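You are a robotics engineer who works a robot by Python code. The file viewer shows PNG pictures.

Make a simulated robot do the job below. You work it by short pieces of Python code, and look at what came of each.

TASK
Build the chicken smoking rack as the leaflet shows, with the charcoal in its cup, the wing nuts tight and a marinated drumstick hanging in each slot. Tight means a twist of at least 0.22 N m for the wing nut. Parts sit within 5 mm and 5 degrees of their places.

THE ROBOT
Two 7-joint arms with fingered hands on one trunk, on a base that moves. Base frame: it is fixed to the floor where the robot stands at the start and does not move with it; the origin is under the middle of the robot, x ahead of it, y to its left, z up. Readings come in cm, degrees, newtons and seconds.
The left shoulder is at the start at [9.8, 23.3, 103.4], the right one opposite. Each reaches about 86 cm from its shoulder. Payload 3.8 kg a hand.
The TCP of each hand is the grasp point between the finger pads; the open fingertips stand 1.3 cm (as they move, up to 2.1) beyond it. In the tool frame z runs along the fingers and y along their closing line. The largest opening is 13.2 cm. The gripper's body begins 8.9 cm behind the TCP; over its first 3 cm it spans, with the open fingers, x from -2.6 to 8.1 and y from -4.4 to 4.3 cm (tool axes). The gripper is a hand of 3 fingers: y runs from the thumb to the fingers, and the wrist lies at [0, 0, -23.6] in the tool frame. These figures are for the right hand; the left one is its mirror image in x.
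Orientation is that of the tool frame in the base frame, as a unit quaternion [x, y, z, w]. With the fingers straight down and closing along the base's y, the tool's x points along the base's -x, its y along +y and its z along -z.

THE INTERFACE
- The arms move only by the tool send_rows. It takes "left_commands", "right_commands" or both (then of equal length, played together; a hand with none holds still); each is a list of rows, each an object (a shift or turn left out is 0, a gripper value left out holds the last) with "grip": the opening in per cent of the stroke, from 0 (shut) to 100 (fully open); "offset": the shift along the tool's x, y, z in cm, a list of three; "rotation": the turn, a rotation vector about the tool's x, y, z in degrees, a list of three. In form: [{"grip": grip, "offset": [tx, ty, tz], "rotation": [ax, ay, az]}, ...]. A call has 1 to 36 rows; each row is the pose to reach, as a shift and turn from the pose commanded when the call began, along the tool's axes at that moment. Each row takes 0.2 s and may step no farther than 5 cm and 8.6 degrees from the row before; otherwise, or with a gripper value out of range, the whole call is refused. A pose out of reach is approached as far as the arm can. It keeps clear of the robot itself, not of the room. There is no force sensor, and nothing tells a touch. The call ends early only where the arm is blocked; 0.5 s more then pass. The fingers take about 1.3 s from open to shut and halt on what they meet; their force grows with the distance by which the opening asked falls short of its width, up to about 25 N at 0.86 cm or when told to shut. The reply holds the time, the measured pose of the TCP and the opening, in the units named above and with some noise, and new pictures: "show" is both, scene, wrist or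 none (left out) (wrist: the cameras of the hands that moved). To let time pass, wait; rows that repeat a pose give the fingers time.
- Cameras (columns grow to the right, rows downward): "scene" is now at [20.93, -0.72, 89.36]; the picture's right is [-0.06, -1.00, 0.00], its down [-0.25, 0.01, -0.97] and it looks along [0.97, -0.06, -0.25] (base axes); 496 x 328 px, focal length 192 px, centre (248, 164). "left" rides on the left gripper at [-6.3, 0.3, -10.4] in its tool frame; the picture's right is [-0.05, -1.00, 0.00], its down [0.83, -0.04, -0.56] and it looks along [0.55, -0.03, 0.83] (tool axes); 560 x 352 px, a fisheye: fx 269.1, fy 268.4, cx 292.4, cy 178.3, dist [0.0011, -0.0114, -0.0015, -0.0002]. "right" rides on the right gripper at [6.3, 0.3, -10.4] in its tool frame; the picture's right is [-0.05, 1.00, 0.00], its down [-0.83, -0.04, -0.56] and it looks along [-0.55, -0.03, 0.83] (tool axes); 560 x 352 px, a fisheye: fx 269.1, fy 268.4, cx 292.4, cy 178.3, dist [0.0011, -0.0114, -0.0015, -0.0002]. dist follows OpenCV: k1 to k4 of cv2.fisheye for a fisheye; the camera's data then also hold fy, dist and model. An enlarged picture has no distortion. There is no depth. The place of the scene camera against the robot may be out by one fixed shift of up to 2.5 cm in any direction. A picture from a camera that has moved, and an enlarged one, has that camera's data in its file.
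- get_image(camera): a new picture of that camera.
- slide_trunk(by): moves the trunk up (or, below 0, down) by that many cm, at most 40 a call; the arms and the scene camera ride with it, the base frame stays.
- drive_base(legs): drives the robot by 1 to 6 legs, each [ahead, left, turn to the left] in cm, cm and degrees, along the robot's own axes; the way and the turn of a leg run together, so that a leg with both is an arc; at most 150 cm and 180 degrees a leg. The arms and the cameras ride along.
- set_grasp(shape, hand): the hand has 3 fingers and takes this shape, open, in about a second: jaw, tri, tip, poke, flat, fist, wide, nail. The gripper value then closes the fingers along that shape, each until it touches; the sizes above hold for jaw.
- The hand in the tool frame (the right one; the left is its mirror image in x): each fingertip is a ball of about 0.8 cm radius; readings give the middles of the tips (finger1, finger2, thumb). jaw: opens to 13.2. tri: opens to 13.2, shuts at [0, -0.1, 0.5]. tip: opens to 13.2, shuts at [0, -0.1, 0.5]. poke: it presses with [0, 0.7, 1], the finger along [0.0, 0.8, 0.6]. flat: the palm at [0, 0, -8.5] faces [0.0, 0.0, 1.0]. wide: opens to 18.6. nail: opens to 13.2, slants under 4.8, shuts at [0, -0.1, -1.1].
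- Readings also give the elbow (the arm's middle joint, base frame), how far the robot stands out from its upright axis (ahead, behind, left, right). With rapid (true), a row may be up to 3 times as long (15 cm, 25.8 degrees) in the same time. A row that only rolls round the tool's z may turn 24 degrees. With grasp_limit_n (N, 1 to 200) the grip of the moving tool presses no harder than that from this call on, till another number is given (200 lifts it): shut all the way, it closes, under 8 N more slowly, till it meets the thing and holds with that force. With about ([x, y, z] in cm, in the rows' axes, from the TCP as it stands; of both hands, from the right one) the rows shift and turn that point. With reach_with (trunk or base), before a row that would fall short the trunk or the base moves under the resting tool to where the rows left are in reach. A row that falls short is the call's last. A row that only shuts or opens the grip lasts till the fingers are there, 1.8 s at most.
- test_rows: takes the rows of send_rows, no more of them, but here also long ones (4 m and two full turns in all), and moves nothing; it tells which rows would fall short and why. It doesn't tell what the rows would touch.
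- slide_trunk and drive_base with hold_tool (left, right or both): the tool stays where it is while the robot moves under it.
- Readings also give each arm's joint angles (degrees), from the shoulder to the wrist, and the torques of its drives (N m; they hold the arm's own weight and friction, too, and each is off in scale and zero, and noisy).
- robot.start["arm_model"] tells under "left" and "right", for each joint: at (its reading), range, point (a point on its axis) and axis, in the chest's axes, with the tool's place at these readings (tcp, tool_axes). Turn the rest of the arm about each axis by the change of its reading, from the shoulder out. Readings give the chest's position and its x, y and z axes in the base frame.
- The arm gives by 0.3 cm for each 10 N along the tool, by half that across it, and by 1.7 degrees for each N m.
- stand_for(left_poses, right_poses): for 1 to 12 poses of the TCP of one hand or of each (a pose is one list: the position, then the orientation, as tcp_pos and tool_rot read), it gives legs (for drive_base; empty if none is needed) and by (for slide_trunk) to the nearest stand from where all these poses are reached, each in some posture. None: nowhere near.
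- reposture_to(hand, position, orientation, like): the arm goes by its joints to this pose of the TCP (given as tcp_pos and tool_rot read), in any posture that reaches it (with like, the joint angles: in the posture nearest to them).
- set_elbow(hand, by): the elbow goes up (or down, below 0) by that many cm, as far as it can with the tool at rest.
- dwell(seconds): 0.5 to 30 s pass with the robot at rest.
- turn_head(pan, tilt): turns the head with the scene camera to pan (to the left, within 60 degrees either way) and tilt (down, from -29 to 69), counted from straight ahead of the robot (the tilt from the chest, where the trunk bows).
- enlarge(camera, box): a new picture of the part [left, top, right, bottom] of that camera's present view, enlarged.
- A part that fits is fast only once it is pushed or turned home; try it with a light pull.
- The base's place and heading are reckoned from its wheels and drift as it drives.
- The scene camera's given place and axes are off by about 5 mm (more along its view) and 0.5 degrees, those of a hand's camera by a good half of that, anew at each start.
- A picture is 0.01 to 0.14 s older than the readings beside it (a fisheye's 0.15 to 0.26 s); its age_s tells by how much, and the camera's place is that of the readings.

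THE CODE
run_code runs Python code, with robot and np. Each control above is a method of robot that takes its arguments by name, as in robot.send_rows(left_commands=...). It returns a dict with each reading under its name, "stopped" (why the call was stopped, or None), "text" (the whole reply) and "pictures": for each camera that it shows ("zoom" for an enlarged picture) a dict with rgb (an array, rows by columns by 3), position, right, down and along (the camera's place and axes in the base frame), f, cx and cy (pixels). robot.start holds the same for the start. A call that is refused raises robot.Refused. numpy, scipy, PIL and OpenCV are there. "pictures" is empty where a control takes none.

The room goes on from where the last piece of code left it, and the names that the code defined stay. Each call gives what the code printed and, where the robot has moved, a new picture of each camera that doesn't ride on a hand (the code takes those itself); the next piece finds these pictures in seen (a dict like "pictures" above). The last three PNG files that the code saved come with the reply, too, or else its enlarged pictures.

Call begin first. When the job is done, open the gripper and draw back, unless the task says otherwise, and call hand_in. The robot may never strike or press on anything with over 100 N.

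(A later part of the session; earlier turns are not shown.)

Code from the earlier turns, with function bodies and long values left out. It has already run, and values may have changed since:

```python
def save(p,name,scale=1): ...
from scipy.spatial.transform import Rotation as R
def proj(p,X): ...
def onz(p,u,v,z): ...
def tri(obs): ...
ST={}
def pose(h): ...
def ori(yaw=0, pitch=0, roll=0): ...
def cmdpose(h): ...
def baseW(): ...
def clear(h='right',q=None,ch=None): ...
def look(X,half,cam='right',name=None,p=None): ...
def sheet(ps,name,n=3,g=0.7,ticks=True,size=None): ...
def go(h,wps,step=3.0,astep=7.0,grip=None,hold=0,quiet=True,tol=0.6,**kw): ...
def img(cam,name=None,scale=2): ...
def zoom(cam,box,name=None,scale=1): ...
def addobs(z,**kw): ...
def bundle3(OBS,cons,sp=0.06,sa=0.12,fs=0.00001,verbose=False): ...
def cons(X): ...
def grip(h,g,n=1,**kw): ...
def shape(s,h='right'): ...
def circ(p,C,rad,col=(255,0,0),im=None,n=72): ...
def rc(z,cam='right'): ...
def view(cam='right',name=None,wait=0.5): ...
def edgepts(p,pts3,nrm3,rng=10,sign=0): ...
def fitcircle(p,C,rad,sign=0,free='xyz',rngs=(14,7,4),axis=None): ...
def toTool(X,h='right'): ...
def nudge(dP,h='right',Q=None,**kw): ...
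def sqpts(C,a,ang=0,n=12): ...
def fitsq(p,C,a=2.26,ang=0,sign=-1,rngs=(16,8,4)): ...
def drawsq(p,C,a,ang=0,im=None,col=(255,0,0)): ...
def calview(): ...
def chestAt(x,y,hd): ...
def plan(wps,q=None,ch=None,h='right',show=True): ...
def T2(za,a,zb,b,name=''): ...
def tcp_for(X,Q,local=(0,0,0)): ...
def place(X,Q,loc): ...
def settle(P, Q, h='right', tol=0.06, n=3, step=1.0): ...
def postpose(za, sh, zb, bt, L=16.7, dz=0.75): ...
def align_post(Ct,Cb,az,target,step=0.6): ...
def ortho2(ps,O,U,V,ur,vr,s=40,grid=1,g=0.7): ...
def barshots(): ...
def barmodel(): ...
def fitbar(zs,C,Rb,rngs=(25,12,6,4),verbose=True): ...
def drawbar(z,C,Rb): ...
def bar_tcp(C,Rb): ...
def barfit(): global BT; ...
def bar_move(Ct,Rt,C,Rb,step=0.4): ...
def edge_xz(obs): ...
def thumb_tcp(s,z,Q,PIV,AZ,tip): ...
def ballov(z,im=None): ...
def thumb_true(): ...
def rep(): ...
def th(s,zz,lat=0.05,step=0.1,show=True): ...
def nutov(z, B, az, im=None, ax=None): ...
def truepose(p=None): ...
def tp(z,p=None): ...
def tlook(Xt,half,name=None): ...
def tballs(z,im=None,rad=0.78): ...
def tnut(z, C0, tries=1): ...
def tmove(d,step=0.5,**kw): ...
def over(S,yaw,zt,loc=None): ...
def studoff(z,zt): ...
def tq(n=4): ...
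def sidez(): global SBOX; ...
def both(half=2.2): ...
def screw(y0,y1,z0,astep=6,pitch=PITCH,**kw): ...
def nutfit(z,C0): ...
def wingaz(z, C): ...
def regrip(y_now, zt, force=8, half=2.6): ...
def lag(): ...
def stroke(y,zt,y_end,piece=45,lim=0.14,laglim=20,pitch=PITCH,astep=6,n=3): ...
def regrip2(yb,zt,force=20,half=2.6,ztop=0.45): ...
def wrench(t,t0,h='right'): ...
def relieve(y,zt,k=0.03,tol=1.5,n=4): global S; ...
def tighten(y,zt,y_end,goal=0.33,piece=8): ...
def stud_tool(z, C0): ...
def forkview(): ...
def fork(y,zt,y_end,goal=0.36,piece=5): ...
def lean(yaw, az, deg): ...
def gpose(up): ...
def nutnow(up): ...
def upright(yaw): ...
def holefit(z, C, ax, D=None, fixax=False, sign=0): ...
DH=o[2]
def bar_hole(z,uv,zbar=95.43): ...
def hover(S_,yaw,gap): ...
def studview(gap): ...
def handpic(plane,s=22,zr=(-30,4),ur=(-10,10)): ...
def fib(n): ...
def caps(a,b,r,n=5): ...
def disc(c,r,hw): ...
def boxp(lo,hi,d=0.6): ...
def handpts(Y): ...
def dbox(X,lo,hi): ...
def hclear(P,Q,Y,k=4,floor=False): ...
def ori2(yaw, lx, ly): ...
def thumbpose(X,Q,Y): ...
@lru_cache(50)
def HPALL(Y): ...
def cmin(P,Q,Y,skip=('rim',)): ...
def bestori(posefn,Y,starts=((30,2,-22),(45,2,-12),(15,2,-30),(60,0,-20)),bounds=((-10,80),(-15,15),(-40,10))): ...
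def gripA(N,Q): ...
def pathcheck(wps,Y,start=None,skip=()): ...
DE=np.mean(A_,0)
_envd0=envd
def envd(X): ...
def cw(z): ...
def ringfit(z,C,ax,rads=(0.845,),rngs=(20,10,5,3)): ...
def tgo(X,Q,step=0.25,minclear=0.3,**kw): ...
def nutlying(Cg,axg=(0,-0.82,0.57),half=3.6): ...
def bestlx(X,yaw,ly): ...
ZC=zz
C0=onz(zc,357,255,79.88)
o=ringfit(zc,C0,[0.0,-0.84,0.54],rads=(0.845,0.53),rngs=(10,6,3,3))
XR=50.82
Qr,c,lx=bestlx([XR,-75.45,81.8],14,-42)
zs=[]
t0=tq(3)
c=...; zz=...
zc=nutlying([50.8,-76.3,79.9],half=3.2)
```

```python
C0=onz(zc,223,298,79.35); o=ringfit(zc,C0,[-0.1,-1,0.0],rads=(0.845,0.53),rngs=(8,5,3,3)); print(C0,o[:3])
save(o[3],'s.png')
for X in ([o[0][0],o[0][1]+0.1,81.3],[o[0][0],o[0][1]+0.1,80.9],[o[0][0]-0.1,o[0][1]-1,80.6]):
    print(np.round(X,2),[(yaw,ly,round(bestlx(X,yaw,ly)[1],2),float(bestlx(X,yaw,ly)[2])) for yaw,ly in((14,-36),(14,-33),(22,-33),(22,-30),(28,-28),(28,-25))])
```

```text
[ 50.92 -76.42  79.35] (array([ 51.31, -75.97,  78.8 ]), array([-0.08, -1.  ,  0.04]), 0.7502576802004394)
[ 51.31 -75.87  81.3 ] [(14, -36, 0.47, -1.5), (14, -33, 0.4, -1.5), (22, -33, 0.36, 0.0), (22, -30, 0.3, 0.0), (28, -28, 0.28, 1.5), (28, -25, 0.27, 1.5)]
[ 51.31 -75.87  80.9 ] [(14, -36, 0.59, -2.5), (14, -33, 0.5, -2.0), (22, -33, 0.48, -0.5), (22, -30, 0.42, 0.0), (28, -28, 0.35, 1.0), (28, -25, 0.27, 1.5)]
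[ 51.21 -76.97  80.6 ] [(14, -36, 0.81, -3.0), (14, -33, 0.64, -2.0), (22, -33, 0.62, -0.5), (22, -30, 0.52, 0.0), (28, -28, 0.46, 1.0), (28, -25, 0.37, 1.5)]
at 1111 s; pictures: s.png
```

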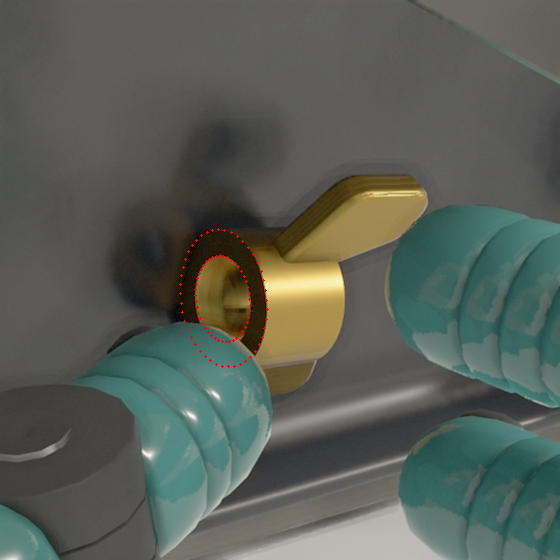

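```python
u,v=proj(zc,o[0]); B2=onz(zc,u,v,79.35); print(B2)
Qr,c,lx=bestlx([B2[0],B2[1],81.1],17,-34.5); print(c,lx)
zs=[]
tgo([B2[0],-78,81.4],Qr,step=0.4); print(tgo([B2[0],B2[1]+0.02,81.3],Qr,step=0.4)); t0=tq(4)
for zz in (81.05,80.95,80.87,80.8,80.73):
    tgo([B2[0],B2[1]+0.02,zz],Qr,step=0.08); f=wrench(tq(3),t0); print(zz,f)
    if f[2]<-3: break
ZC=zz; zs.append(nutlying([50.9,-76.7,79.9],half=3.2)); dzf=0
for k,th_ in enumerate((8,15,22,29)):
    a_=np.radians(th_); u_=0.3; dy=-1.69*np.sin(a_)+u_*(np.cos(a_)-1); dz=1.69*(np.cos(a_)-1)+u_*np.sin(a_)
    X=[B2[0]+0.08*dy,B2[1]+0.02+dy,ZC+dz+dzf]; c=tgo(X,Qr,step=0.08); f=wrench(tq(3),t0); print(th_,np.round(X,2),f)
    if f[2]>-2.5: dzf-=0.06; X[2]-=0.06; tgo(X,Qr,step=0.08)
    elif f[2]<-7: dzf+=0.05
    if k%2: zs.append(nutlying([50.9,-76.7,79.9],half=3.2))
    if np.linalg.norm(f[:3])>10: break
sheet(zs,'s.png',g=0.55)
```

```text
[ 50.94 -76.43  79.35]
0.5151579478860455 0.5
[(0.51, 'palm', 'bar'), (0.52, 'plate', 'wall')]
81.05 [ 0.06  0.28 -1.42 -0.03]
80.95 [ 0.4   0.04 -3.6   0.  ]
8 [ 50.92 -76.65  80.98] [ 0.24 -0.27 -5.01 -0.01]
15 [ 50.9  -76.85  80.97] [-0.2   0.56 -3.29 -0.  ]
22 [ 50.89 -77.06  80.94] [-0.86  1.05 -3.61 -0.01]
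29 [ 50.87 -77.26  80.88] [-1.    1.13 -2.83 -0.04]
at 1134 s; pictures: scene, s.png
```

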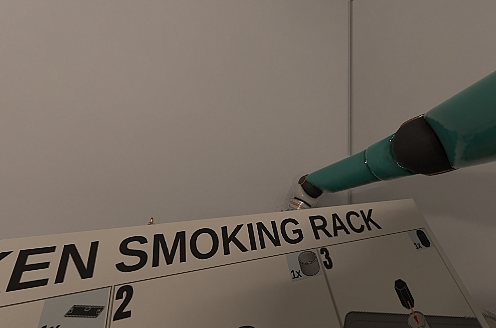

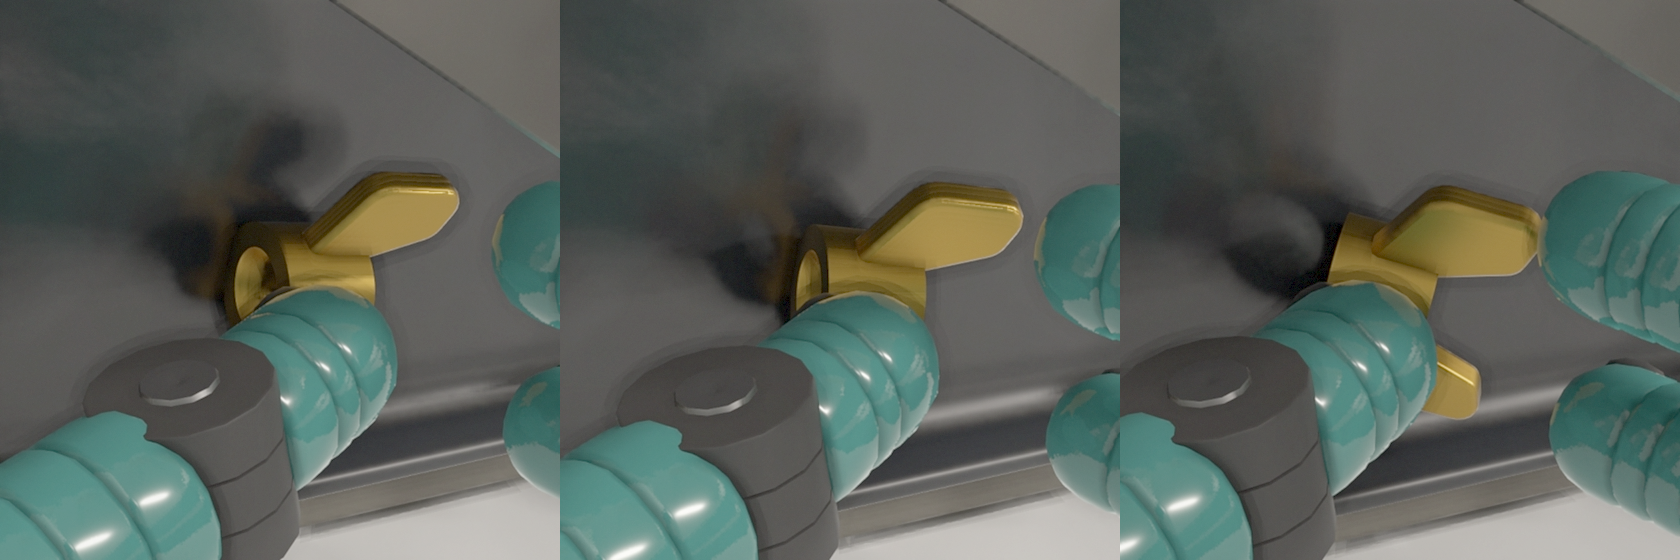

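```python
zs=[]; dzf-=0.03
for k,th_ in enumerate((36,43,50,58)):
    a_=np.radians(th_); u_=0.3; dy=-1.69*np.sin(a_)+u_*(np.cos(a_)-1); dz=1.69*(np.cos(a_)-1)+u_*np.sin(a_)
    X=[B2[0]+0.08*dy-0.06*(k+1),B2[1]+0.02+dy,ZC+dz+dzf]; c=tgo(X,Qr,step=0.08); f=wrench(tq(2),t0); print(th_,np.round(X,2),f)
    zs.append(nutlying([50.8,-76.8,79.7],half=3.2))
    if np.linalg.norm(f[:3])>8 or np.linalg.norm(f[:3])<0.7: break
    if f[2]>-2: dzf-=0.05
sheet(zs,'s.png',n=len(zs),g=0.55,size=480)
```

```text
36 [ 50.79 -77.46  80.77] [ 0.02 -0.01 -0.14 -0.01]
at 1136 s; pictures: scene, s.png
```

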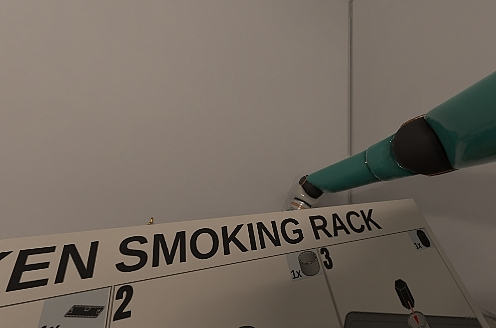

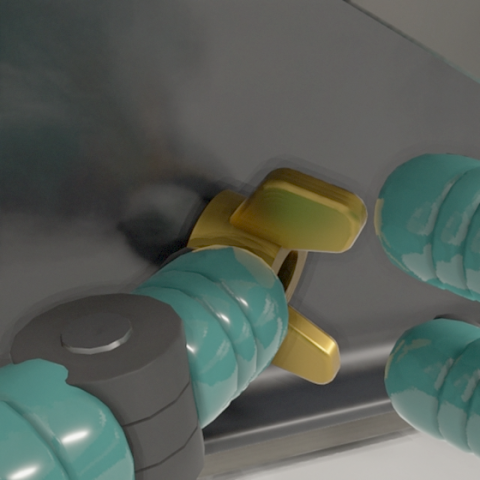

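```python
zs=[]
for X in ([50.7,-77.75,80.6],[50.6,-78.1,80.45],[50.5,-78.55,80.35],[50.45,-79.3,80.5]):
    c=tgo(X,ori2(17,0,-34.5),step=0.08); f=wrench(tq(1),t0); print(X,c,f); zs.append(nutlying([50.6,-77.3,79.7],half=3.2))
    if np.linalg.norm(f[:3])>8: break
sheet(zs,'s.png',n=len(zs),g=0.55,size=480)
```

```text
[50.7, -77.75, 80.6] [(0.88, 'plate', 'wall'), (1.0, 'palm', 'bar')] [0.07 0.05 0.21 0.02]
[50.6, -78.1, 80.45] [(0.98, 'plate', 'wall'), (1.12, 'palm', 'bar')] [-0.2   0.04 -0.44 -0.  ]
[50.5, -78.55, 80.35] [(1.08, 'plate', 'wall'), (1.23, 'fingers', 'post')] [-0.19  0.18 -0.21 -0.05]
[50.45, -79.3, 80.5] [(1.08, 'fingers', 'post'), (1.13, 'plate', 'wall')] [-0.42  0.   -0.17 -0.06]
at 1147 s; pictures: scene, s.png
```

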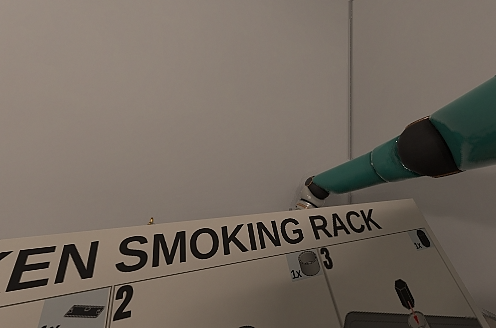

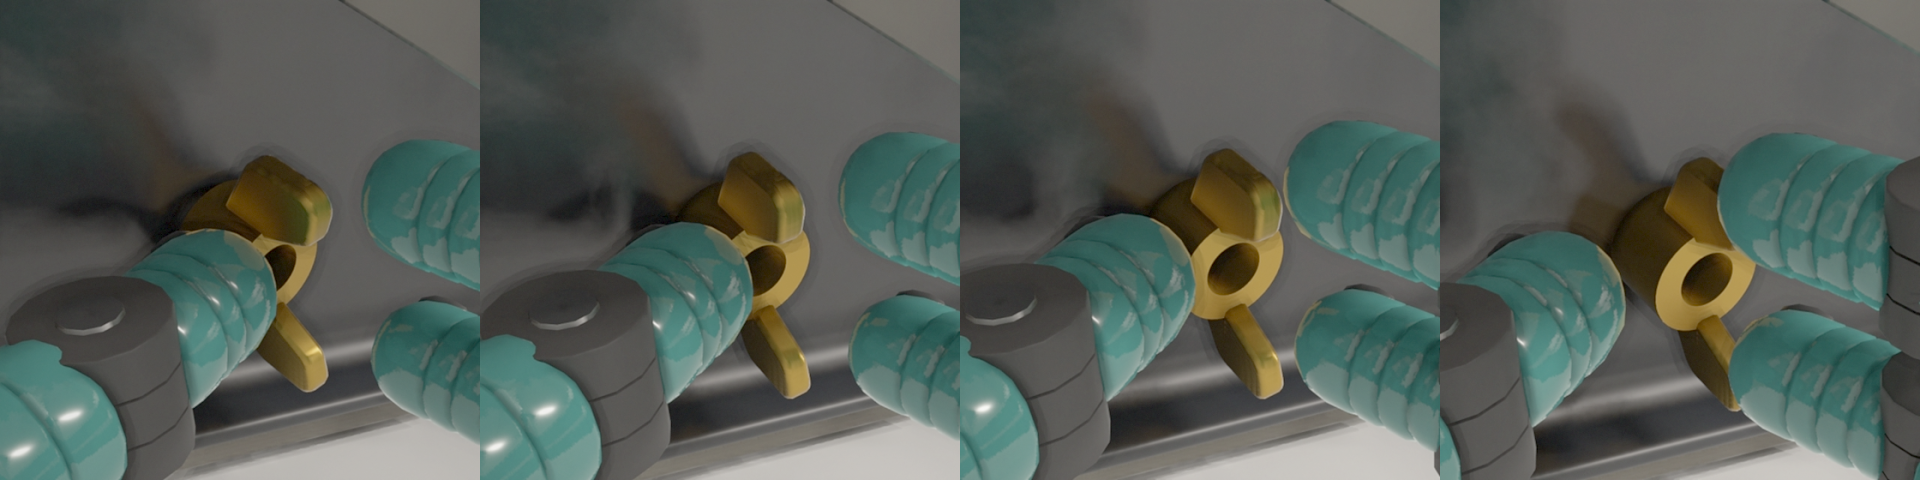

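```python
k=560/480
z3_=zs[2]; z4_=zs[3]
for z_,uv in ((z3_,(1233-960,268)),(z4_,(1706-1440,278))):
    C0=onz(z_,uv[0]*k,uv[1]*k,79.7); print(C0,fitcircle(z_,C0,0.43,free='xyz',rngs=(6,4,3)),fitcircle(z_,C0,0.43,free='xyr',rngs=(6,4,3)))
C1,r1,e1=fitcircle(z3_,onz(z3_,273*k,268*k,79.7),0.43,free='xyr',rngs=(6,4,3))
w3=onz(z3_,(1268-960)*k,205*k,80.5); w4=onz(z3_,(1268-960)*k,385*k,80.5); az2=np.degrees(np.arctan2(*(w4-w3)[1::-1])); print(az2,(w3+w4)/2)
N2=np.r_[C1[:2],78.5]
save(nutov(z3_,N2-[0,0,0.05],az2),'s.png',2)
```

```text
[ 50.92 -76.39  79.7 ] (array([ 50.9 , -76.43,  79.77]), 0.43, 0.16184753059100937) (array([ 50.95, -76.37,  79.7 ]), np.float64(0.4331269445073315), 0.1618475282421693)
[ 50.93 -76.31  79.7 ] (array([ 50.86, -76.41,  79.84]), 0.43, 0.14380794506046723) (array([ 50.96, -76.28,  79.7 ]), np.float64(0.4361291478858503), 0.14380794507365352)
17.230438951556057 [ 50.99 -76.31  80.5 ]
at 1147 s; pictures: s.png
```

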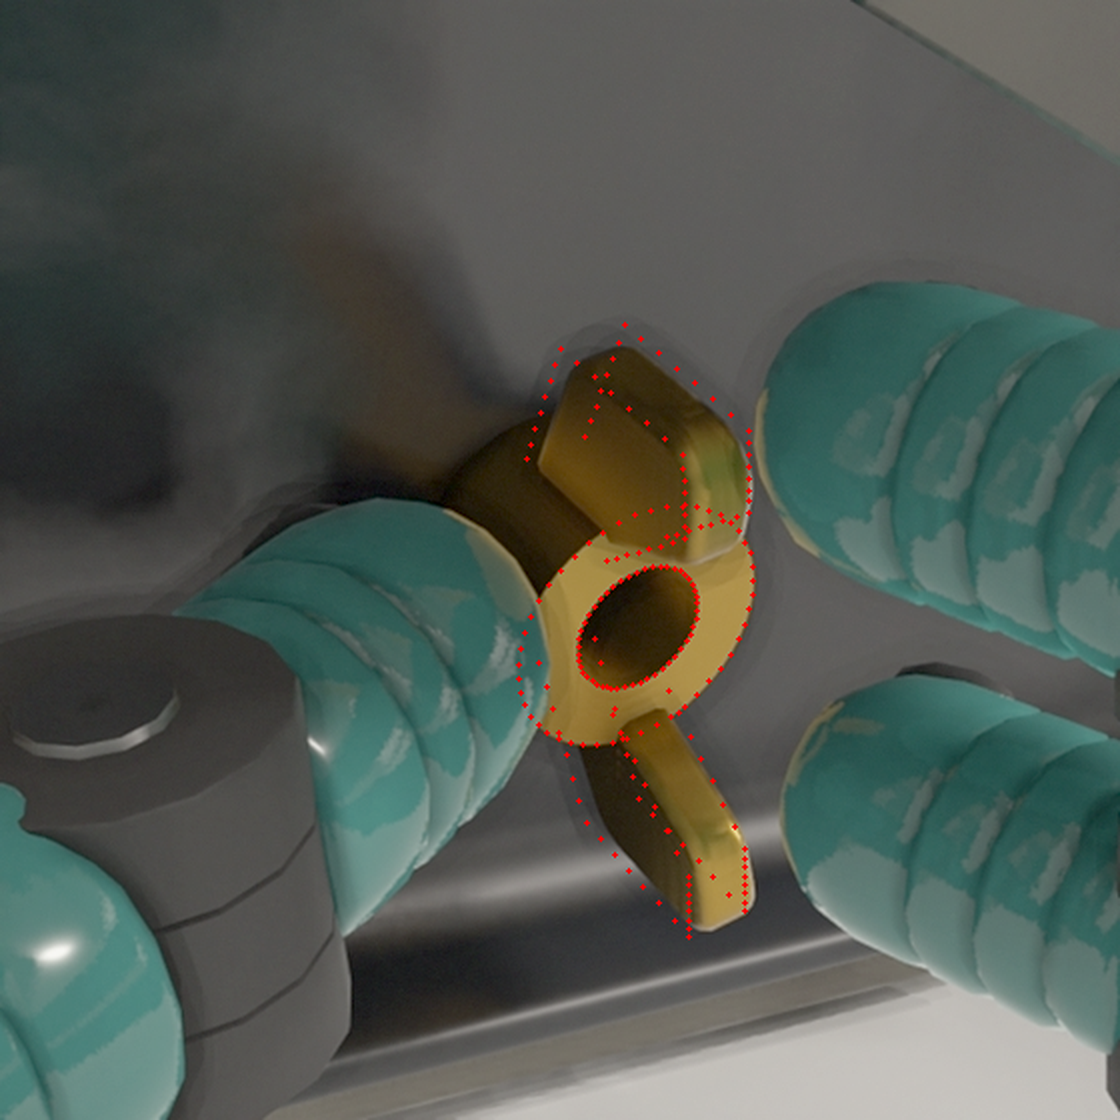

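```python
FL=78.52
def gripA(N,Q,h=1.03): return np.array([N[0],N[1],FL+h])-Q.apply([0,0.22,0.47])
N2=np.array([50.92,-76.40])
for Y in (1.9,):
  for yaw in (20,27,34,40):
    row=[]
    for ly in (-6,-9,-12,-15,-18):
        c,lx=max((cmin(gripA(N2,ori2(yaw,lx,ly),1.35),ori2(yaw,lx,ly),Y),lx) for lx in np.arange(-4,4.1,0.5)); row.append((ly,round(c,2),float(lx)))
    print(Y,yaw,row)
for N in ([50.6,-77.8],[50.6,-78.2],[50.4,-78.0]):
    x=bestori(lambda Q:gripA(N,Q),1.7,starts=((35,0,-1),(45,1,-1)),bounds=((0,80),(-1.5,1.5),(-2,2))); Q=ori2(*x); print(N,x.round(1),hclear(gripA(N,Q),Q,1.7,5))
```

```text
1.9 20 [(-6, -0.53, 2.5), (-9, -0.45, 0.5), (-12, -0.13, -4.0), (-15, 0.07, 0.0), (-18, 0.51, -2.0)]
1.9 27 [(-6, -0.4, -3.5), (-9, -0.15, 1.5), (-12, 0.22, 0.0), (-15, 0.52, -1.5), (-18, 0.52, -1.5)]
1.9 34 [(-6, 0.03, 1.0), (-9, 0.36, 0.0), (-12, 0.47, -0.5), (-15, 0.53, -1.0), (-18, 0.58, -1.5)]
1.9 40 [(-6, 0.37, -0.5), (-9, 0.37, -0.5), (-12, 0.41, -1.0), (-15, 0.45, -1.5), (-18, 0.48, -2.0)]
[50.6, -77.8] [34.6  0.3 -2. ] [(0.53, 'cam', 'bar'), (0.53, 'cam', 'post'), (0.53, 'palm', 'bar'), (0.63, 'plate', 'wall'), (0.78, 'thumb', 'rim')]
[50.6, -78.2] [32.7  0.2 -2. ] [(0.34, 'thumb', 'rim'), (0.54, 'cam', 'bar'), (0.54, 'palm', 'bar'), (0.61, 'plate', 'wall'), (0.75, 'cam', 'post')]
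[50.4, -78.0] [32.6  0.8 -1.8] [(0.49, 'cam', 'bar'), (0.49, 'palm', 'bar'), (0.5, 'cam', 'post'), (0.53, 'thumb', 'rim'), (0.66, 'plate', 'wall')]
at 1147 s; pictures: none, as the robot has not moved
```

```python
NUTPOSE=[N2,17.0]
def nutd(X):
    N,az=NUTPOSE; L=R.from_euler('z',-az,degrees=True).apply(X-[N[0],N[1],FL]); rr=np.hypot(L[:,0],L[:,1])
    hub=np.hypot(np.maximum(rr-0.845,0),np.maximum(L[:,2]-1.22,0))+np.minimum(np.maximum(rr-0.845,L[:,2]-1.22),0); L[:,0]=np.abs(L[:,0])
    return np.minimum(hub,np.minimum(dbox(L,[0.8,-0.21,0.4],[1.85,0.21,1.5]),dbox(L,[1.1,-0.21,0.6],[1.85,0.21,2.12])))
def envd(X):
    d=_envd0(X-DE)
    if NUTPOSE: d['nut']=nutd(X)
    return d
grip('right',19); print(ST['right_fingertips'])
Yg=2.0
def gp(N,o_,h,dy=0):
    Q=ori2(*o_); return gripA(N,Q,h)+Q.apply([0,dy,0]),Q
print(hclear(*cmdpose('right'),Yg,5))
wps=[gp(N2,(19,-0.5,-33),2.9,-0.2),gp(N2,(25,-1,-24),2.2,0.1),gp(N2,(32,-1,-15),1.65,0.1),gp(N2,(36,-0.3,-9.5),1.36,0.05)]
pathcheck(wps,Yg); q=plan(wps)
```

```text
[[1.17, 1.97, 0.48], [-1.2, 2.06, 0.5], [-0.03, -2.22, 0.52]]
[(0.58, 'thumb', 'rim'), (0.93, 'fingers', 'nut'), (1.06, 'fingers', 'post'), (1.13, 'plate', 'wall'), (1.17, 'thumb', 'tin')]
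[ 51.1 -77.   81.6] [(0.19, 'plate', 'wall'), (0.6, 'thumb', 'nut'), (0.75, 'thumb', 'floor')]
[ 51.  -76.7  81.1] [(0.24, 'plate', 'wall'), (0.42, 'thumb', 'nut')]
[ 51.  -76.6  80.6] [(0.29, 'thumb', 'floor'), (0.31, 'palm', 'bar')]
[ 51.  -76.6  80.3] [(0.2, 'thumb', 'floor'), (0.33, 'fingers', 'nut'), (0.39, 'palm', 'bar')]
[ 51.1 -77.   81.6] q [  57.   69.  -63.   38.  133.  -71. -117.] err 0.0 clr [ 5.9  8.7 30.  28.4] elbow [ 22.5 -89.  111. ] wrist [ 50.9 -89.9 101.4]
[ 51.  -76.7  81.1] q [  59.   71.  -68.   48.  124.  -65. -112.] err 0.0 clr [ 7.2 10.  28.7 28.1] elbow [ 22.6 -89.6 112.6] wrist [ 50.6 -86.3 102.7]
[ 51.  -76.6  80.6] q [  63.   71.  -72.   53.  114.  -64. -110.] err 0.0 clr [ 7.4 10.2 28.1 28.2] elbow [ 23.2 -88.9 113.6] wrist [ 50.6 -82.7 103.4]
[ 51.  -76.6  80.3] q [  66.   70.  -75.   53.  109.  -65. -109.] err 0.0 clr [ 7.1  9.9 28.2 28.4] elbow [ 23.8 -87.8 113.9] wrist [ 50.9 -80.5 103.6]
at 1147 s; pictures: scene
```

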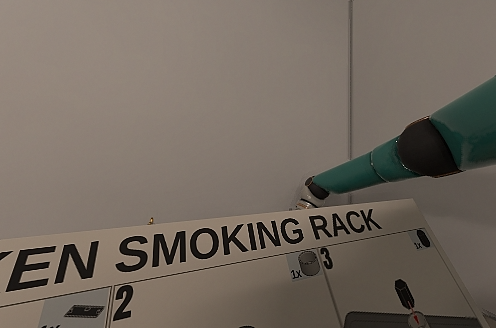

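```python
def gpb(N,yaw,ly,h,dy=0,Y=2.0):
    c,lx=max((cmin(*gp(N,(yaw,lx,ly),h,dy),Y,skip=('rim','nut')),lx) for lx in np.arange(-5,4.1,0.25)); return gp(N,(yaw,lx,ly),h,dy)
wps=[gpb(N2,19,-33,2.85,-0.25),gpb(N2,24,-24,2.15,0.1),gpb(N2,31,-16,1.68,0.1),gpb(N2,36,-10,1.38,0.05)]
pathcheck(wps,Yg)
def wrench_free(t,tref): return wrench(t,tref)[:3]
zs=[]; tprev=tq(2)
for w in wps:
    go('right',[w],step=0.3,astep=2,hold=1); t=tq(2); print(t,wrench(t,tprev)[:3],pose('right')[0]-w[0]); tprev=t
    view(); z=tlook([0.06,0.28,0.6],3.2); zs.append(z)
sheet(zs,'s.png',n=4,g=0.55,size=480)
```

```text
[ 51.  -77.   81.5] [(0.68, 'thumb', 'nut'), (0.69, 'thumb', 'floor'), (0.71, 'fingers', 'nut')]
[ 51.  -76.7  81.1] [(0.4, 'thumb', 'nut'), (0.44, 'thumb', 'floor')]
[ 51.  -76.6  80.6] [(0.27, 'thumb', 'floor'), (0.41, 'thumb', 'nut'), (0.43, 'plate', 'wall')]
[ 51.  -76.6  80.3] [(0.2, 'thumb', 'floor'), (0.33, 'fingers', 'nut')]
[12.11 12.69  3.96 -0.75  0.38 -0.05  0.01] [ 0.37 -0.49  0.07] [-0.02 -0.01 -0.06]
[12.95 11.76  3.88 -0.9   0.32 -0.04  0.  ] [ 0.15  0.01 -0.15] [-0.04 -0.04 -0.11]
[13.22 10.11  4.03 -1.36  0.17 -0.04 -0.03] [ 0.27 -0.23 -0.79] [-0.04 -0.05 -0.06]
[14.03 10.1   3.98 -0.93  0.04 -0.04  0.03] [ 0.11 -0.43  0.41] [ 0.05  0.05 -0.05]
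at 1161 s; pictures: scene, s.png
```

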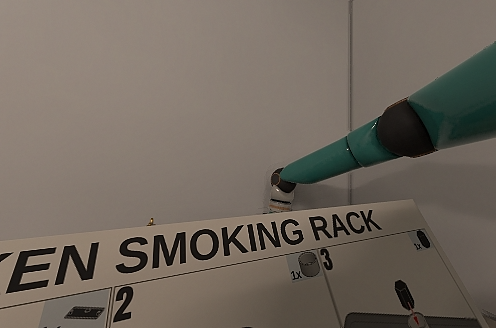

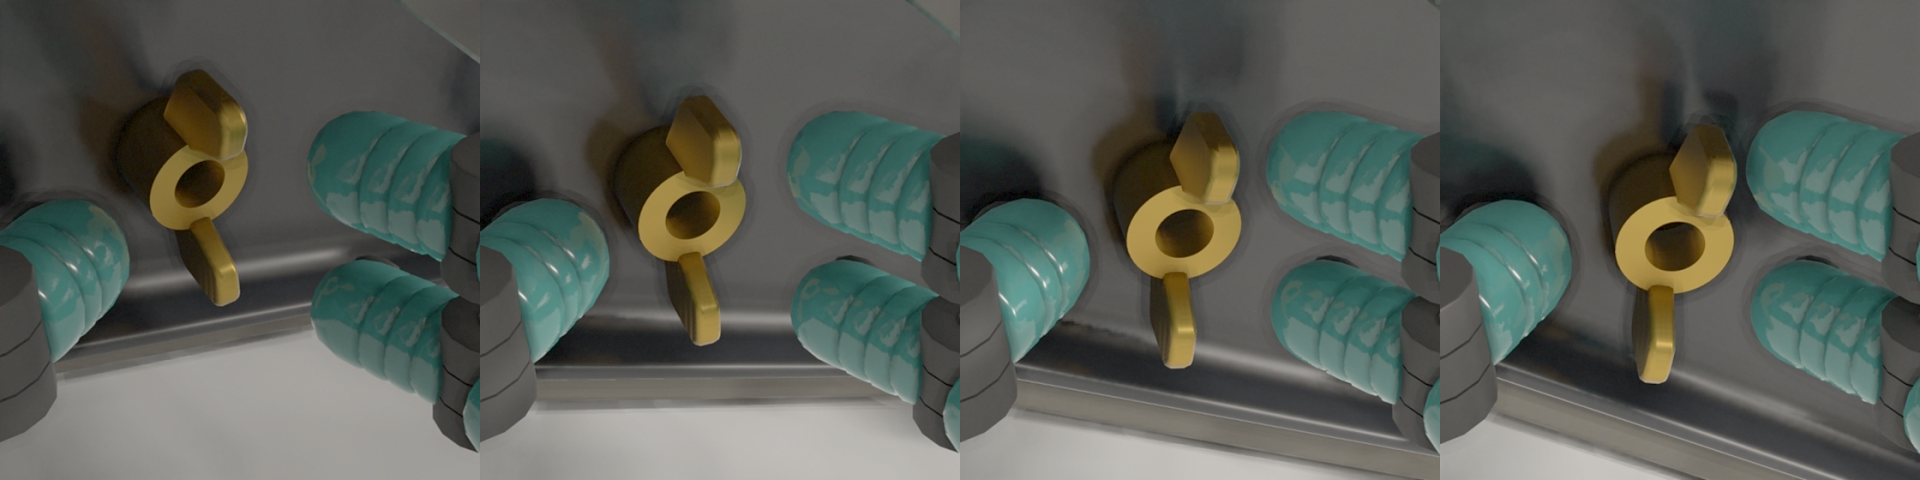

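```python
zs=[]
def tshot(h=2.8):
    view(); z=tlook([0.06,0.28,0.6],h); zs.append(z); return z
print(grip('right',14,grasp_limit_n=2),ST['right_fingertips']); tshot()
print(grip('right',0,grasp_limit_n=2),ST['right_fingertips']); z=tshot()
sheet(zs,'s.png',n=2,g=0.55)
```

```text
2.19 [[1.22, 1.69, 0.53], [-1.17, 1.84, 0.51], [-0.1, -2.0, 0.38]]
0.87 [[1.18, 1.14, 0.49], [-1.21, 0.97, 0.5], [-0.01, -1.52, 0.42]]
at 1164 s; pictures: scene, s.png
```

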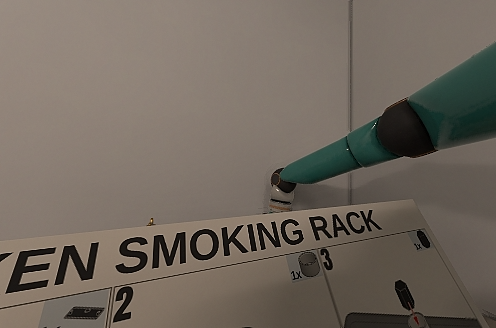

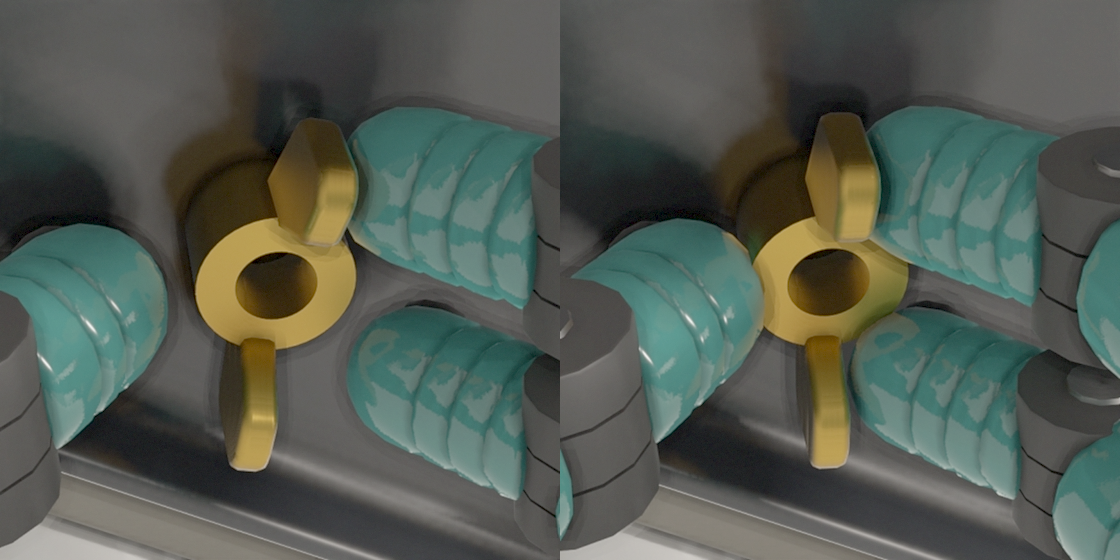

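```python
zs=[]
P0,Q0=cmdpose('right'); NUTPOSE=[]
d=np.array([50.65-50.92,-77.85+76.45,0]); pathcheck([(P0+d,Q0)],1.35)
nudge(d,step=0.2,hold=1); tshot()
print(grip('right',15,grasp_limit_n=6),ST['right_fingertips']); z=tshot()
zc=cw(look(np.array([50.65,-77.85,79.7]),2.8)); C0=np.array([50.65,-77.85,79.77]); o=fitcircle(zc,C0,0.43,free='xyr',rngs=(25,12,6,3)); print(o)
zs.append(circ(zc,o[0],o[1]))
sheet(zs,'s.png',n=3,g=0.6)
```

```text
[ 50.7 -78.   80.3] [(0.26, 'palm', 'bar'), (0.29, 'thumb', 'floor')]
1.88 [[1.24, 1.79, 0.59], [-1.16, 1.87, 0.54], [-0.02, -1.88, 0.35]]
(array([ 50.64, -77.86,  79.77]), np.float64(0.4323987181390352), 0.017700971014602006)
at 1168 s; pictures: scene, s.png
```

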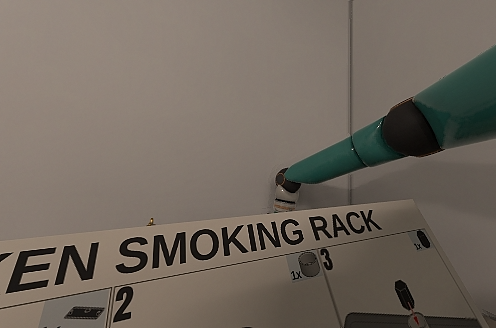

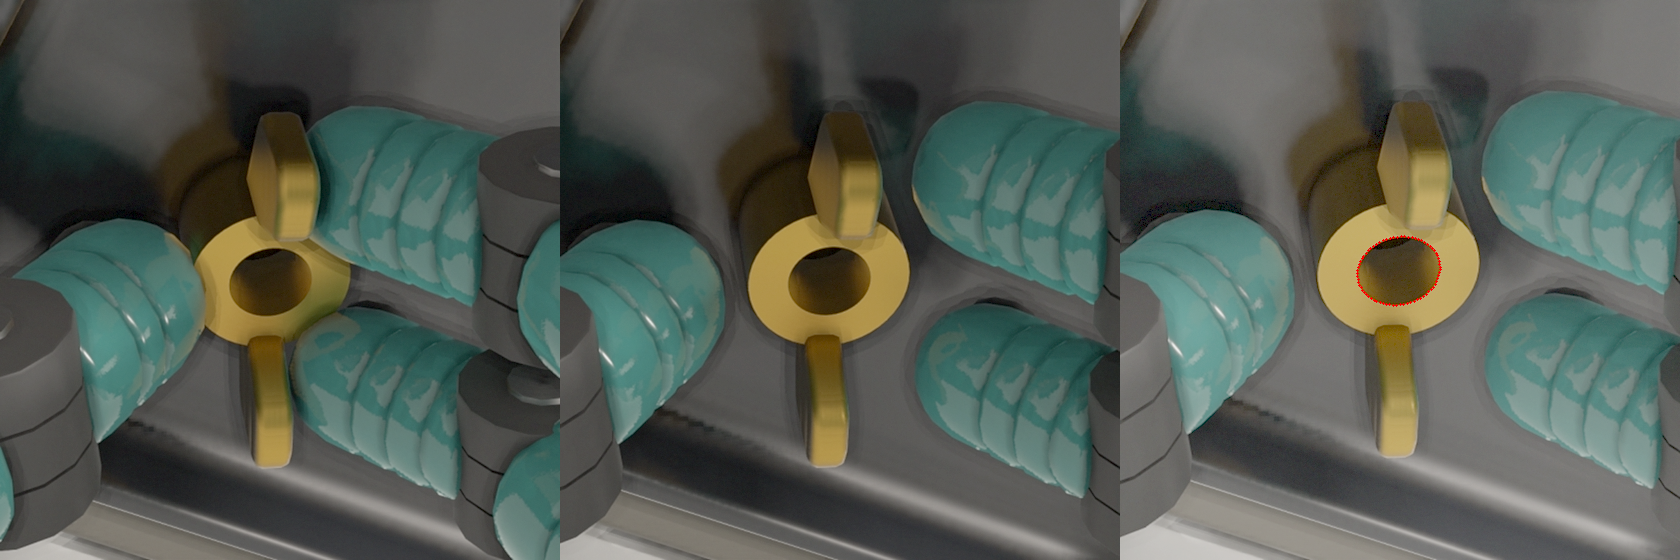

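```python
N2=np.array([50.64,-77.86]); NUTPOSE=[N2,28.0]; Yg=1.8
wps=[gpb(N2,35,-6,1.2,0.0,Y=1.8),gpb(N2,34,-2,1.04,0.0,Y=1.8)]
pathcheck(wps,Yg); print(hclear(*wps[-1],Yg,7))
NUTPOSE=[]
out=[gpb(N2,34,-4,1.35,Y=1.2),gpb(N2+[0,-0.2],32,-14,2.3,Y=1.2),gpb(N2+[-0.2,-2.2],28,-20,3.2,Y=1.2),gpb(N2+[-0.7,-5.5],25,-18,6.5,Y=1.2),([49,-88,91],ori2(20,0,-6)),([47,-87,101],ori(10)),([45.5,-81,102],ori(0))]
pathcheck(out,1.2,start=wps[-1]); q=plan(wps+out)
zs=[]; tprev=tq(2)
for w in wps:
    go('right',[w],step=0.3,astep=2,hold=1); t=tq(2); print(t,wrench(t,tprev)[:3],pose('right')[0]-w[0]); tprev=t
z=tshot(); Q=truepose()[1]; C,r,e=fitcircle(z,[0.06,0.27,0.28],0.43,free='xyz',rngs=(20,10,5,3),axis=Q.inv().apply([0,0,-1.])); print(C,e)
save(tballs(z,circ(z,C,0.43)),'s.png')
```

```text
[ 50.8 -78.1  80.2] [(0.17, 'thumb', 'floor'), (0.41, 'fingers', 'nut')]
[ 50.8 -78.1  80. ] [(0.17, 'thumb', 'floor'), (0.29, 'fingers', 'floor')]
[(0.36, 'fingers', 'nut'), (0.45, 'thumb', 'nut'), (0.53, 'cam', 'bar'), (0.53, 'cam', 'post'), (0.55, 'palm', 'bar'), (0.59, 'plate', 'wall'), (0.62, 'thumb', 'rim')]
[ 50.8 -78.1  80.3] [(0.31, 'cam', 'bar'), (0.36, 'palm', 'bar')]
[ 50.8 -78.4  81.2] [(0.35, 'plate', 'wall'), (0.36, 'palm', 'bar'), (0.48, 'cam', 'bar')]
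[ 50.5 -80.4  82.1] [(0.27, 'palm', 'bar'), (0.42, 'plate', 'wall'), (0.61, 'fingers', 'post')]
[ 50.  -83.7  85.4] [(0.35, 'fingers', 'post'), (0.72, 'palm', 'bar'), (0.89, 'plate', 'wall')]
[ 49 -88  91] [(1.4, 'plate', 'wall'), (1.48, 'fingers', 'bar'), (1.55, 'fingers', 'post')]
[ 47 -87 101] [(2.34, 'plate', 'wall'), (2.44, 'fingers', 'bar'), (4.83, 'palm', 'wall')]
[ 45.5 -81.  102. ] [(3.34, 'fingers', 'stud'), (4.29, 'thumb', 'stud'), (4.39, 'plate', 'wall')]
[ 50.8 -78.1  80.2] q [  68.   70.  -78.   52.  108.  -67. -107.] err 0.0 clr [ 7.2  9.9 28.4 28.2] elbow [ 24.  -87.4 114.2] wrist [ 51.1 -80.5 103.7]
[ 50.8 -78.1  80. ] q [  69.   69.  -81.   54.  104.  -67. -102.] err 0.0 clr [ 7.2 10.  28.1 27.9] elbow [ 24.2 -86.9 114.6] wrist [ 50.9 -78.9 103.6]
[ 50.8 -78.1  80.3] q [  69.   70.  -80.   54.  106.  -67. -104.] err 0.0 clr [ 7.4 10.2 28.1 27.9] elbow [ 24.  -87.4 114.6] wrist [ 50.9 -79.7 103.9]
[ 50.8 -78.4  81.2] q [  64.   71.  -74.   49.  116.  -68. -112.] err 0.0 clr [ 7.5 10.3 28.8 28.1] elbow [ 23.3 -88.6 113.9] wrist [ 51.2 -84.1 104.2]
[ 50.5 -80.4  82.1] q [  61.   73.  -70.   46.  123.  -69. -116.] err 0.0 clr [ 8.1 11.  29.3 28.1] elbow [ 22.4 -90.1 113.7] wrist [ 50.8 -88.5 104.3]
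[ 50.  -83.7  85.4] q [  61.   80.  -70.   51.  122.  -70. -112.] err 0.0 clr [10.7 14.  28.9 26.9] elbow [ 21.2 -92.5 116.2] wrist [ 49.8 -91.  107.9]
[ 49 -88  91] q [ 68.  87. -74.  60. 111. -76. -99.] err 0.0 clr [12.4 16.  28.1 25.1] elbow [ 19.9 -94.  120.5] wrist [ 49.  -90.5 114.5]
[ 47 -87 101] q [ 80.  94. -72.  71. 103. -88. -79.] err 0.0 clr [14.9 19.1 25.4 22.4] elbow [ 18.2 -95.1 124.8] wrist [ 47.  -87.  124.6]
[ 45.5 -81.  102. ] q [ 83.  92. -72.  80. 102. -90. -58.] err 0.0 clr [16.4 20.8 22.8 19.5] elbow [ 18.8 -94.4 125.2] wrist [ 45.5 -81.  125.6]
[13.49  9.42  3.91 -1.01  0.17 -0.01 -0.01] [-0.28  0.96 -1.  ] [-0.01  0.07  0.  ]
[13.14  9.45  3.26 -1.23 -0.07 -0.19  0.01] [-0.28 -1.19 -0.39] [-0.02  0.1  -0.01]
[0.07 0.33 0.25] 0.013496202922067282
at 1174 s; pictures: scene, s.png
```

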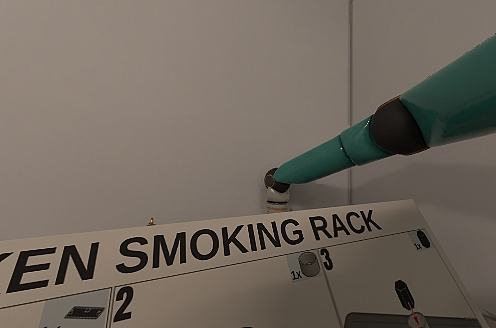

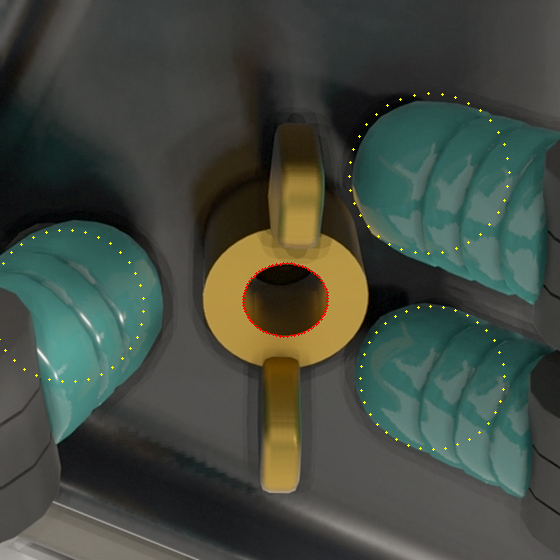

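```python
zs=[]
print(grip('right',0,grasp_limit_n=6),ST['right_fingertips']); z=tshot(2.4)
o=holefit(z,[0.07,0.3,0.25],[0,0.02,-1.],D=DH); print(o[:5]); zs[-1]=o[5]
out=[gpb(N2,34,-5,1.35,Y=1.2),gpb(N2+[0,-0.1],32,-12,1.9,Y=1.2),gpb(N2+[0,-0.5],31,-20,2.6,Y=1.2),gpb(N2+[0,-2.2],28,-26,3.3,Y=1.2),gpb(N2+[0.1,-5.0],22,-26,6.0,Y=1.2),([50,-88,90],ori2(15,-3,-12)),([47.5,-87,100],ori(10)),([45.5,-81,102],ori(0))]
pathcheck(out,1.2)
go('right',out[:1],step=0.15,astep=1.5,hold=1); z=tshot(2.4)
o=holefit(z,o[0],o[1],D=DH); print(o[:5]); zs[-1]=o[5]
sheet(zs,'s.png',n=2,g=0.9)
```

```text
0.89 [[1.24, 1.0, 0.5], [-1.24, 1.04, 0.53], [0.06, -1.36, 0.45]]
(array([0.07, 0.17, 0.19]), array([-0.02,  0.04, -1.  ]), np.float64(1.0326413961316914), 0.031517363217653936, 27)
[ 50.8 -78.1  80.3] [(0.36, 'cam', 'bar'), (0.36, 'palm', 'bar')]
[ 50.8 -78.2  80.8] [(0.39, 'palm', 'bar'), (0.48, 'plate', 'wall')]
[ 50.8 -78.7  81.5] [(0.36, 'palm', 'bar'), (0.46, 'plate', 'wall')]
[ 50.7 -80.4  82.2] [(0.57, 'plate', 'wall'), (0.6, 'thumb', 'rim'), (0.65, 'fingers', 'post')]
[ 50.8 -83.3  84.9] [(0.67, 'fingers', 'post'), (0.82, 'plate', 'wall')]
[ 50 -88  90] [(1.36, 'plate', 'wall'), (1.81, 'fingers', 'post'), (2.29, 'fingers', 'bar')]
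[ 47.5 -87.  100. ] [(1.87, 'plate', 'wall'), (2.87, 'fingers', 'bar'), (4.57, 'palm', 'wall')]
[ 45.5 -81.  102. ] [(3.2, 'fingers', 'stud'), (3.96, 'plate', 'wall'), (4.29, 'thumb', 'stud')]
(array([0.07, 0.18, 0.21]), array([-0.02,  0.03, -1.  ]), np.float64(1.0326413961316914), 0.007693982540492754, 27)
at 1177 s; pictures: scene, s.png
```

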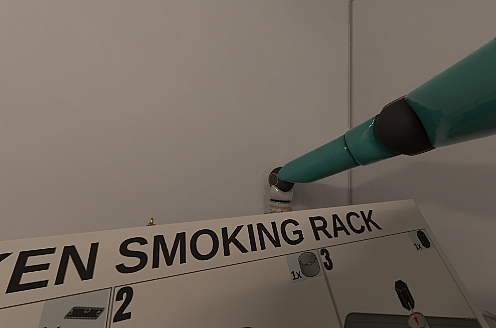

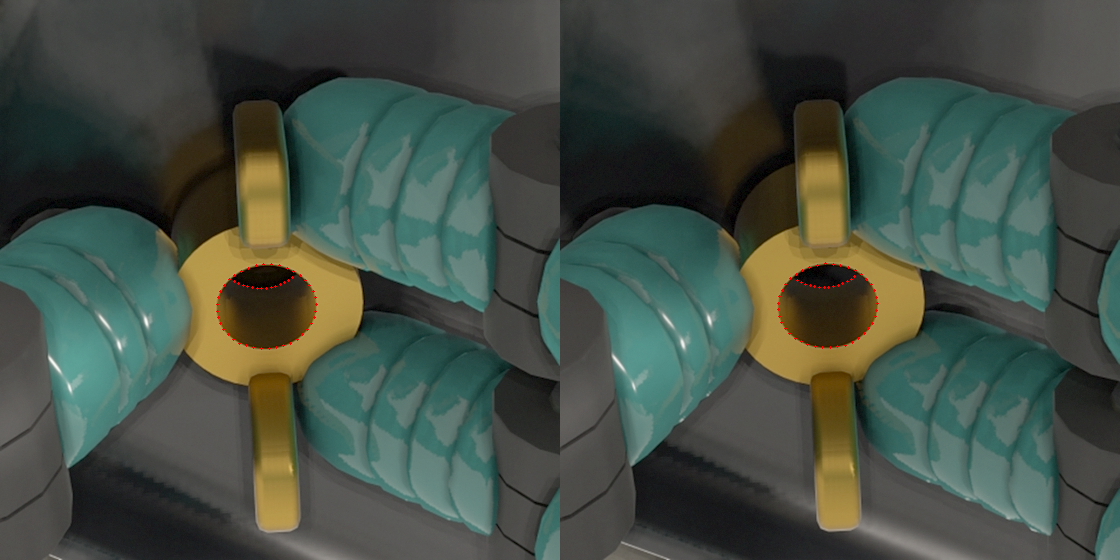

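```python
zs=[]
go('right',out[1:4],step=0.35,astep=2.5); go('right',out[4:5],step=0.7,astep=3,hold=1)
z=tshot(2.4); o2=holefit(z,o[0],o[1],D=DH); print(o2[:5]); zs[-1]=o2[5]
if np.linalg.norm(o2[1]-o[1])<0.04 and o2[3]<0.6:
    go('right',out[5:6],step=1.2,astep=4); go('right',out[6:],step=2,astep=5,hold=1)
    z=tshot(2.4); o2=holefit(z,o2[0],o2[1],D=DH); print(o2[:5]); zs[-1]=o2[5]
    zs.append(cw(look(np.array([44.95,-79.3,96.3]),2.5)))
sheet(zs,'s.png',n=3,g=0.8)
```

```text
(array([0.07, 0.19, 0.2 ]), array([-0.02,  0.03, -1.  ]), np.float64(1.0326413961316914), 0.01824773014546556, 27)
(array([0.09, 0.24, 0.19]), array([ 0.02,  0.06, -1.  ]), np.float64(1.0326413961316914), 0.01570972438228063, 30)
at 1187 s; pictures: scene, s.png
```

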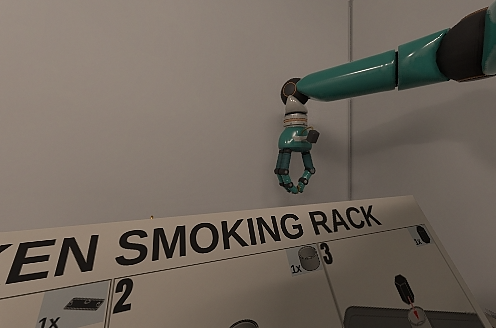

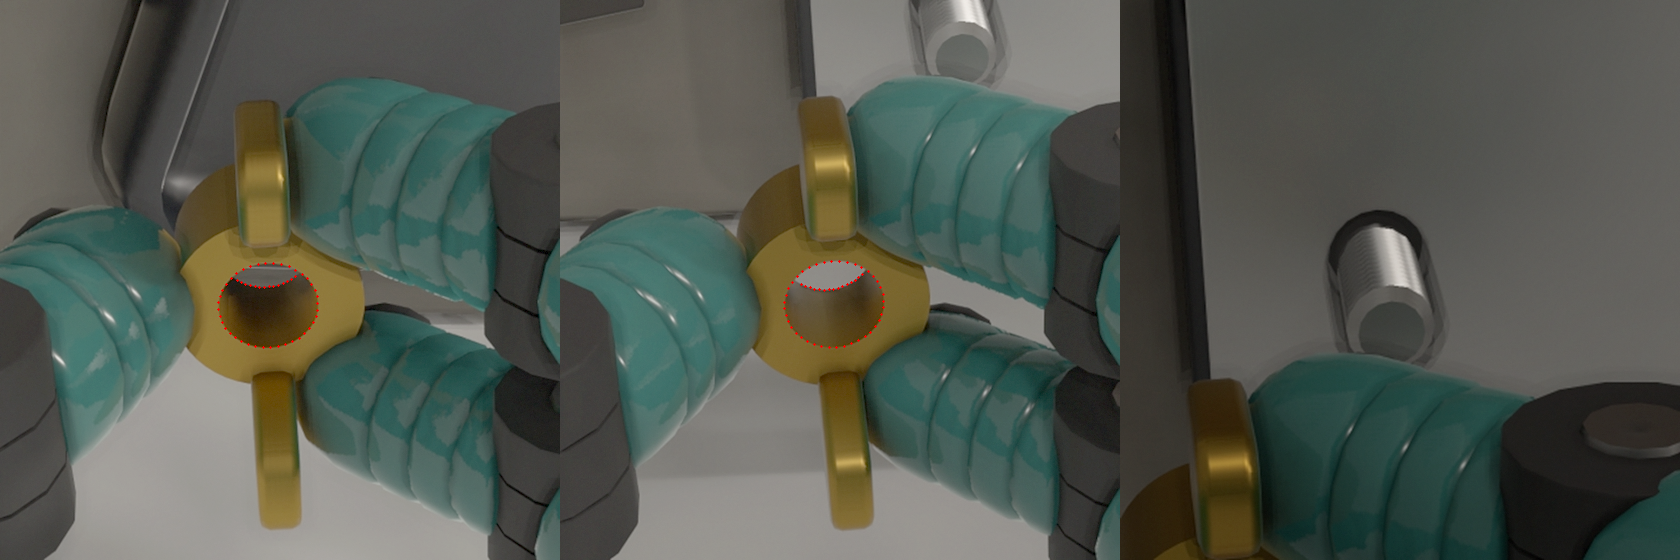

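```python
zc=zs[2]; X1=onz(zc,271,330,97.05); print(X1)
CN=o2[0]; AXN=o2[1].copy(); SR=np.array([44.95,X1[1],97.05])
go('right',[hover(SR,40,3.6),hover(SR,80,3.4)],step=1.0,astep=8,hold=1)
z1,im1=studview(3.4); zc=cw(look(SR,2.0))
z=tlook([0.06,0.28,0.6],2.4); o3=holefit(z,CN,AXN,D=DH); print(o3[:5])
sheet([im1,zc,o3[5]],'s.png',n=3,g=0.8)
```

```text
[ 45.12 -79.32  97.05]
(array([0.1 , 0.25, 0.17]), array([ 0.02,  0.06, -1.  ]), np.float64(1.0326413961316914), 0.014077563399267912, 30)
at 1190 s; pictures: scene, s.png
```

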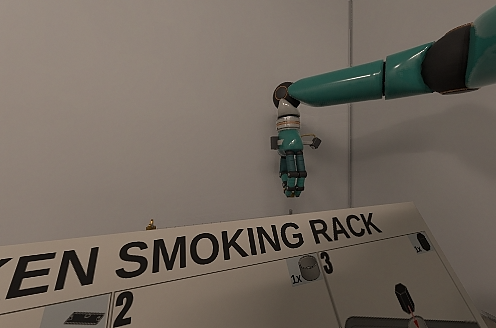

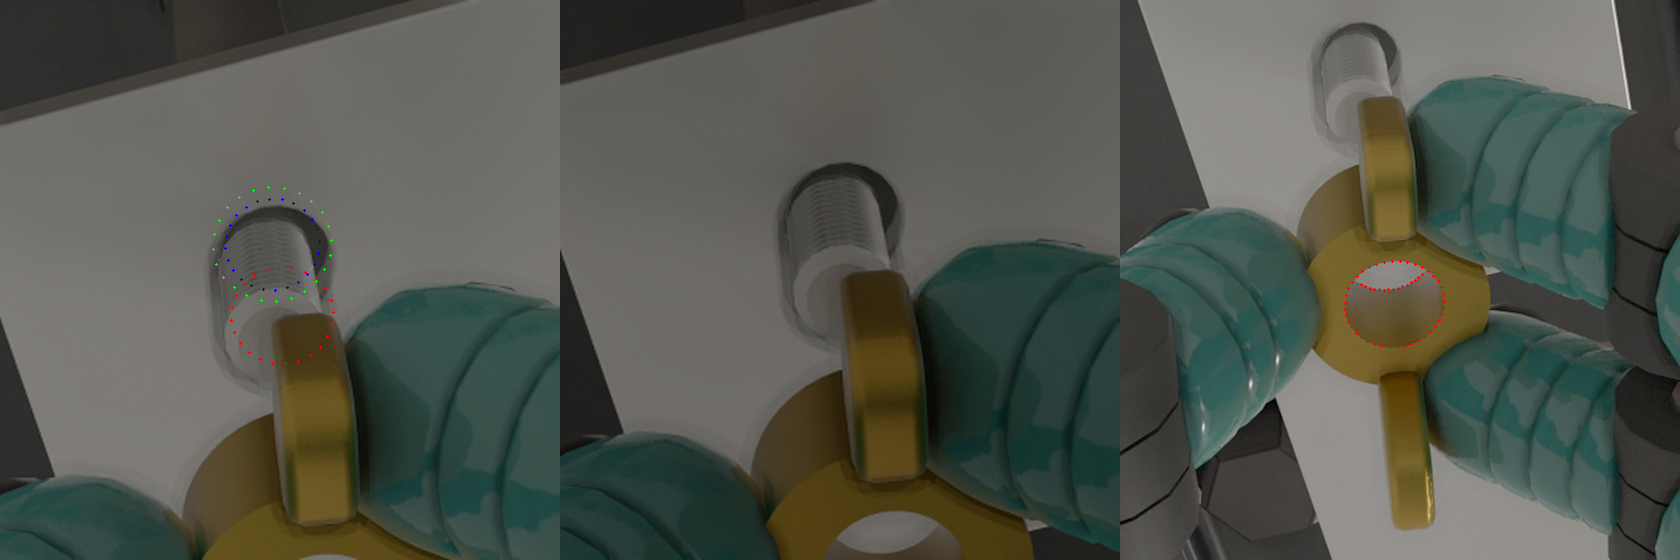

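```python
X,res=tri([(zs[2],271,330),(zc,280,296)]); print(X,res)
assert np.linalg.norm(X-SR)<0.5
SR=X.copy(); CN=o3[0]; AXN=o3[1].copy()
go('right',[hover(SR,80,2.6)],step=0.4,hold=1); z1,im1=studview(2.6)
go('right',[hover(SR,80,0.25)],step=0.4,hold=1); t0=tq(2); view(wait=0); z=tlook([0.06,0.28,0.6],2.4)
sheet([im1,z],'s.png',n=2,g=0.8)
```

```text
[ 45.03 -79.33  97.32] [0.02, 0.02]
at 1194 s; pictures: scene, s.png
```

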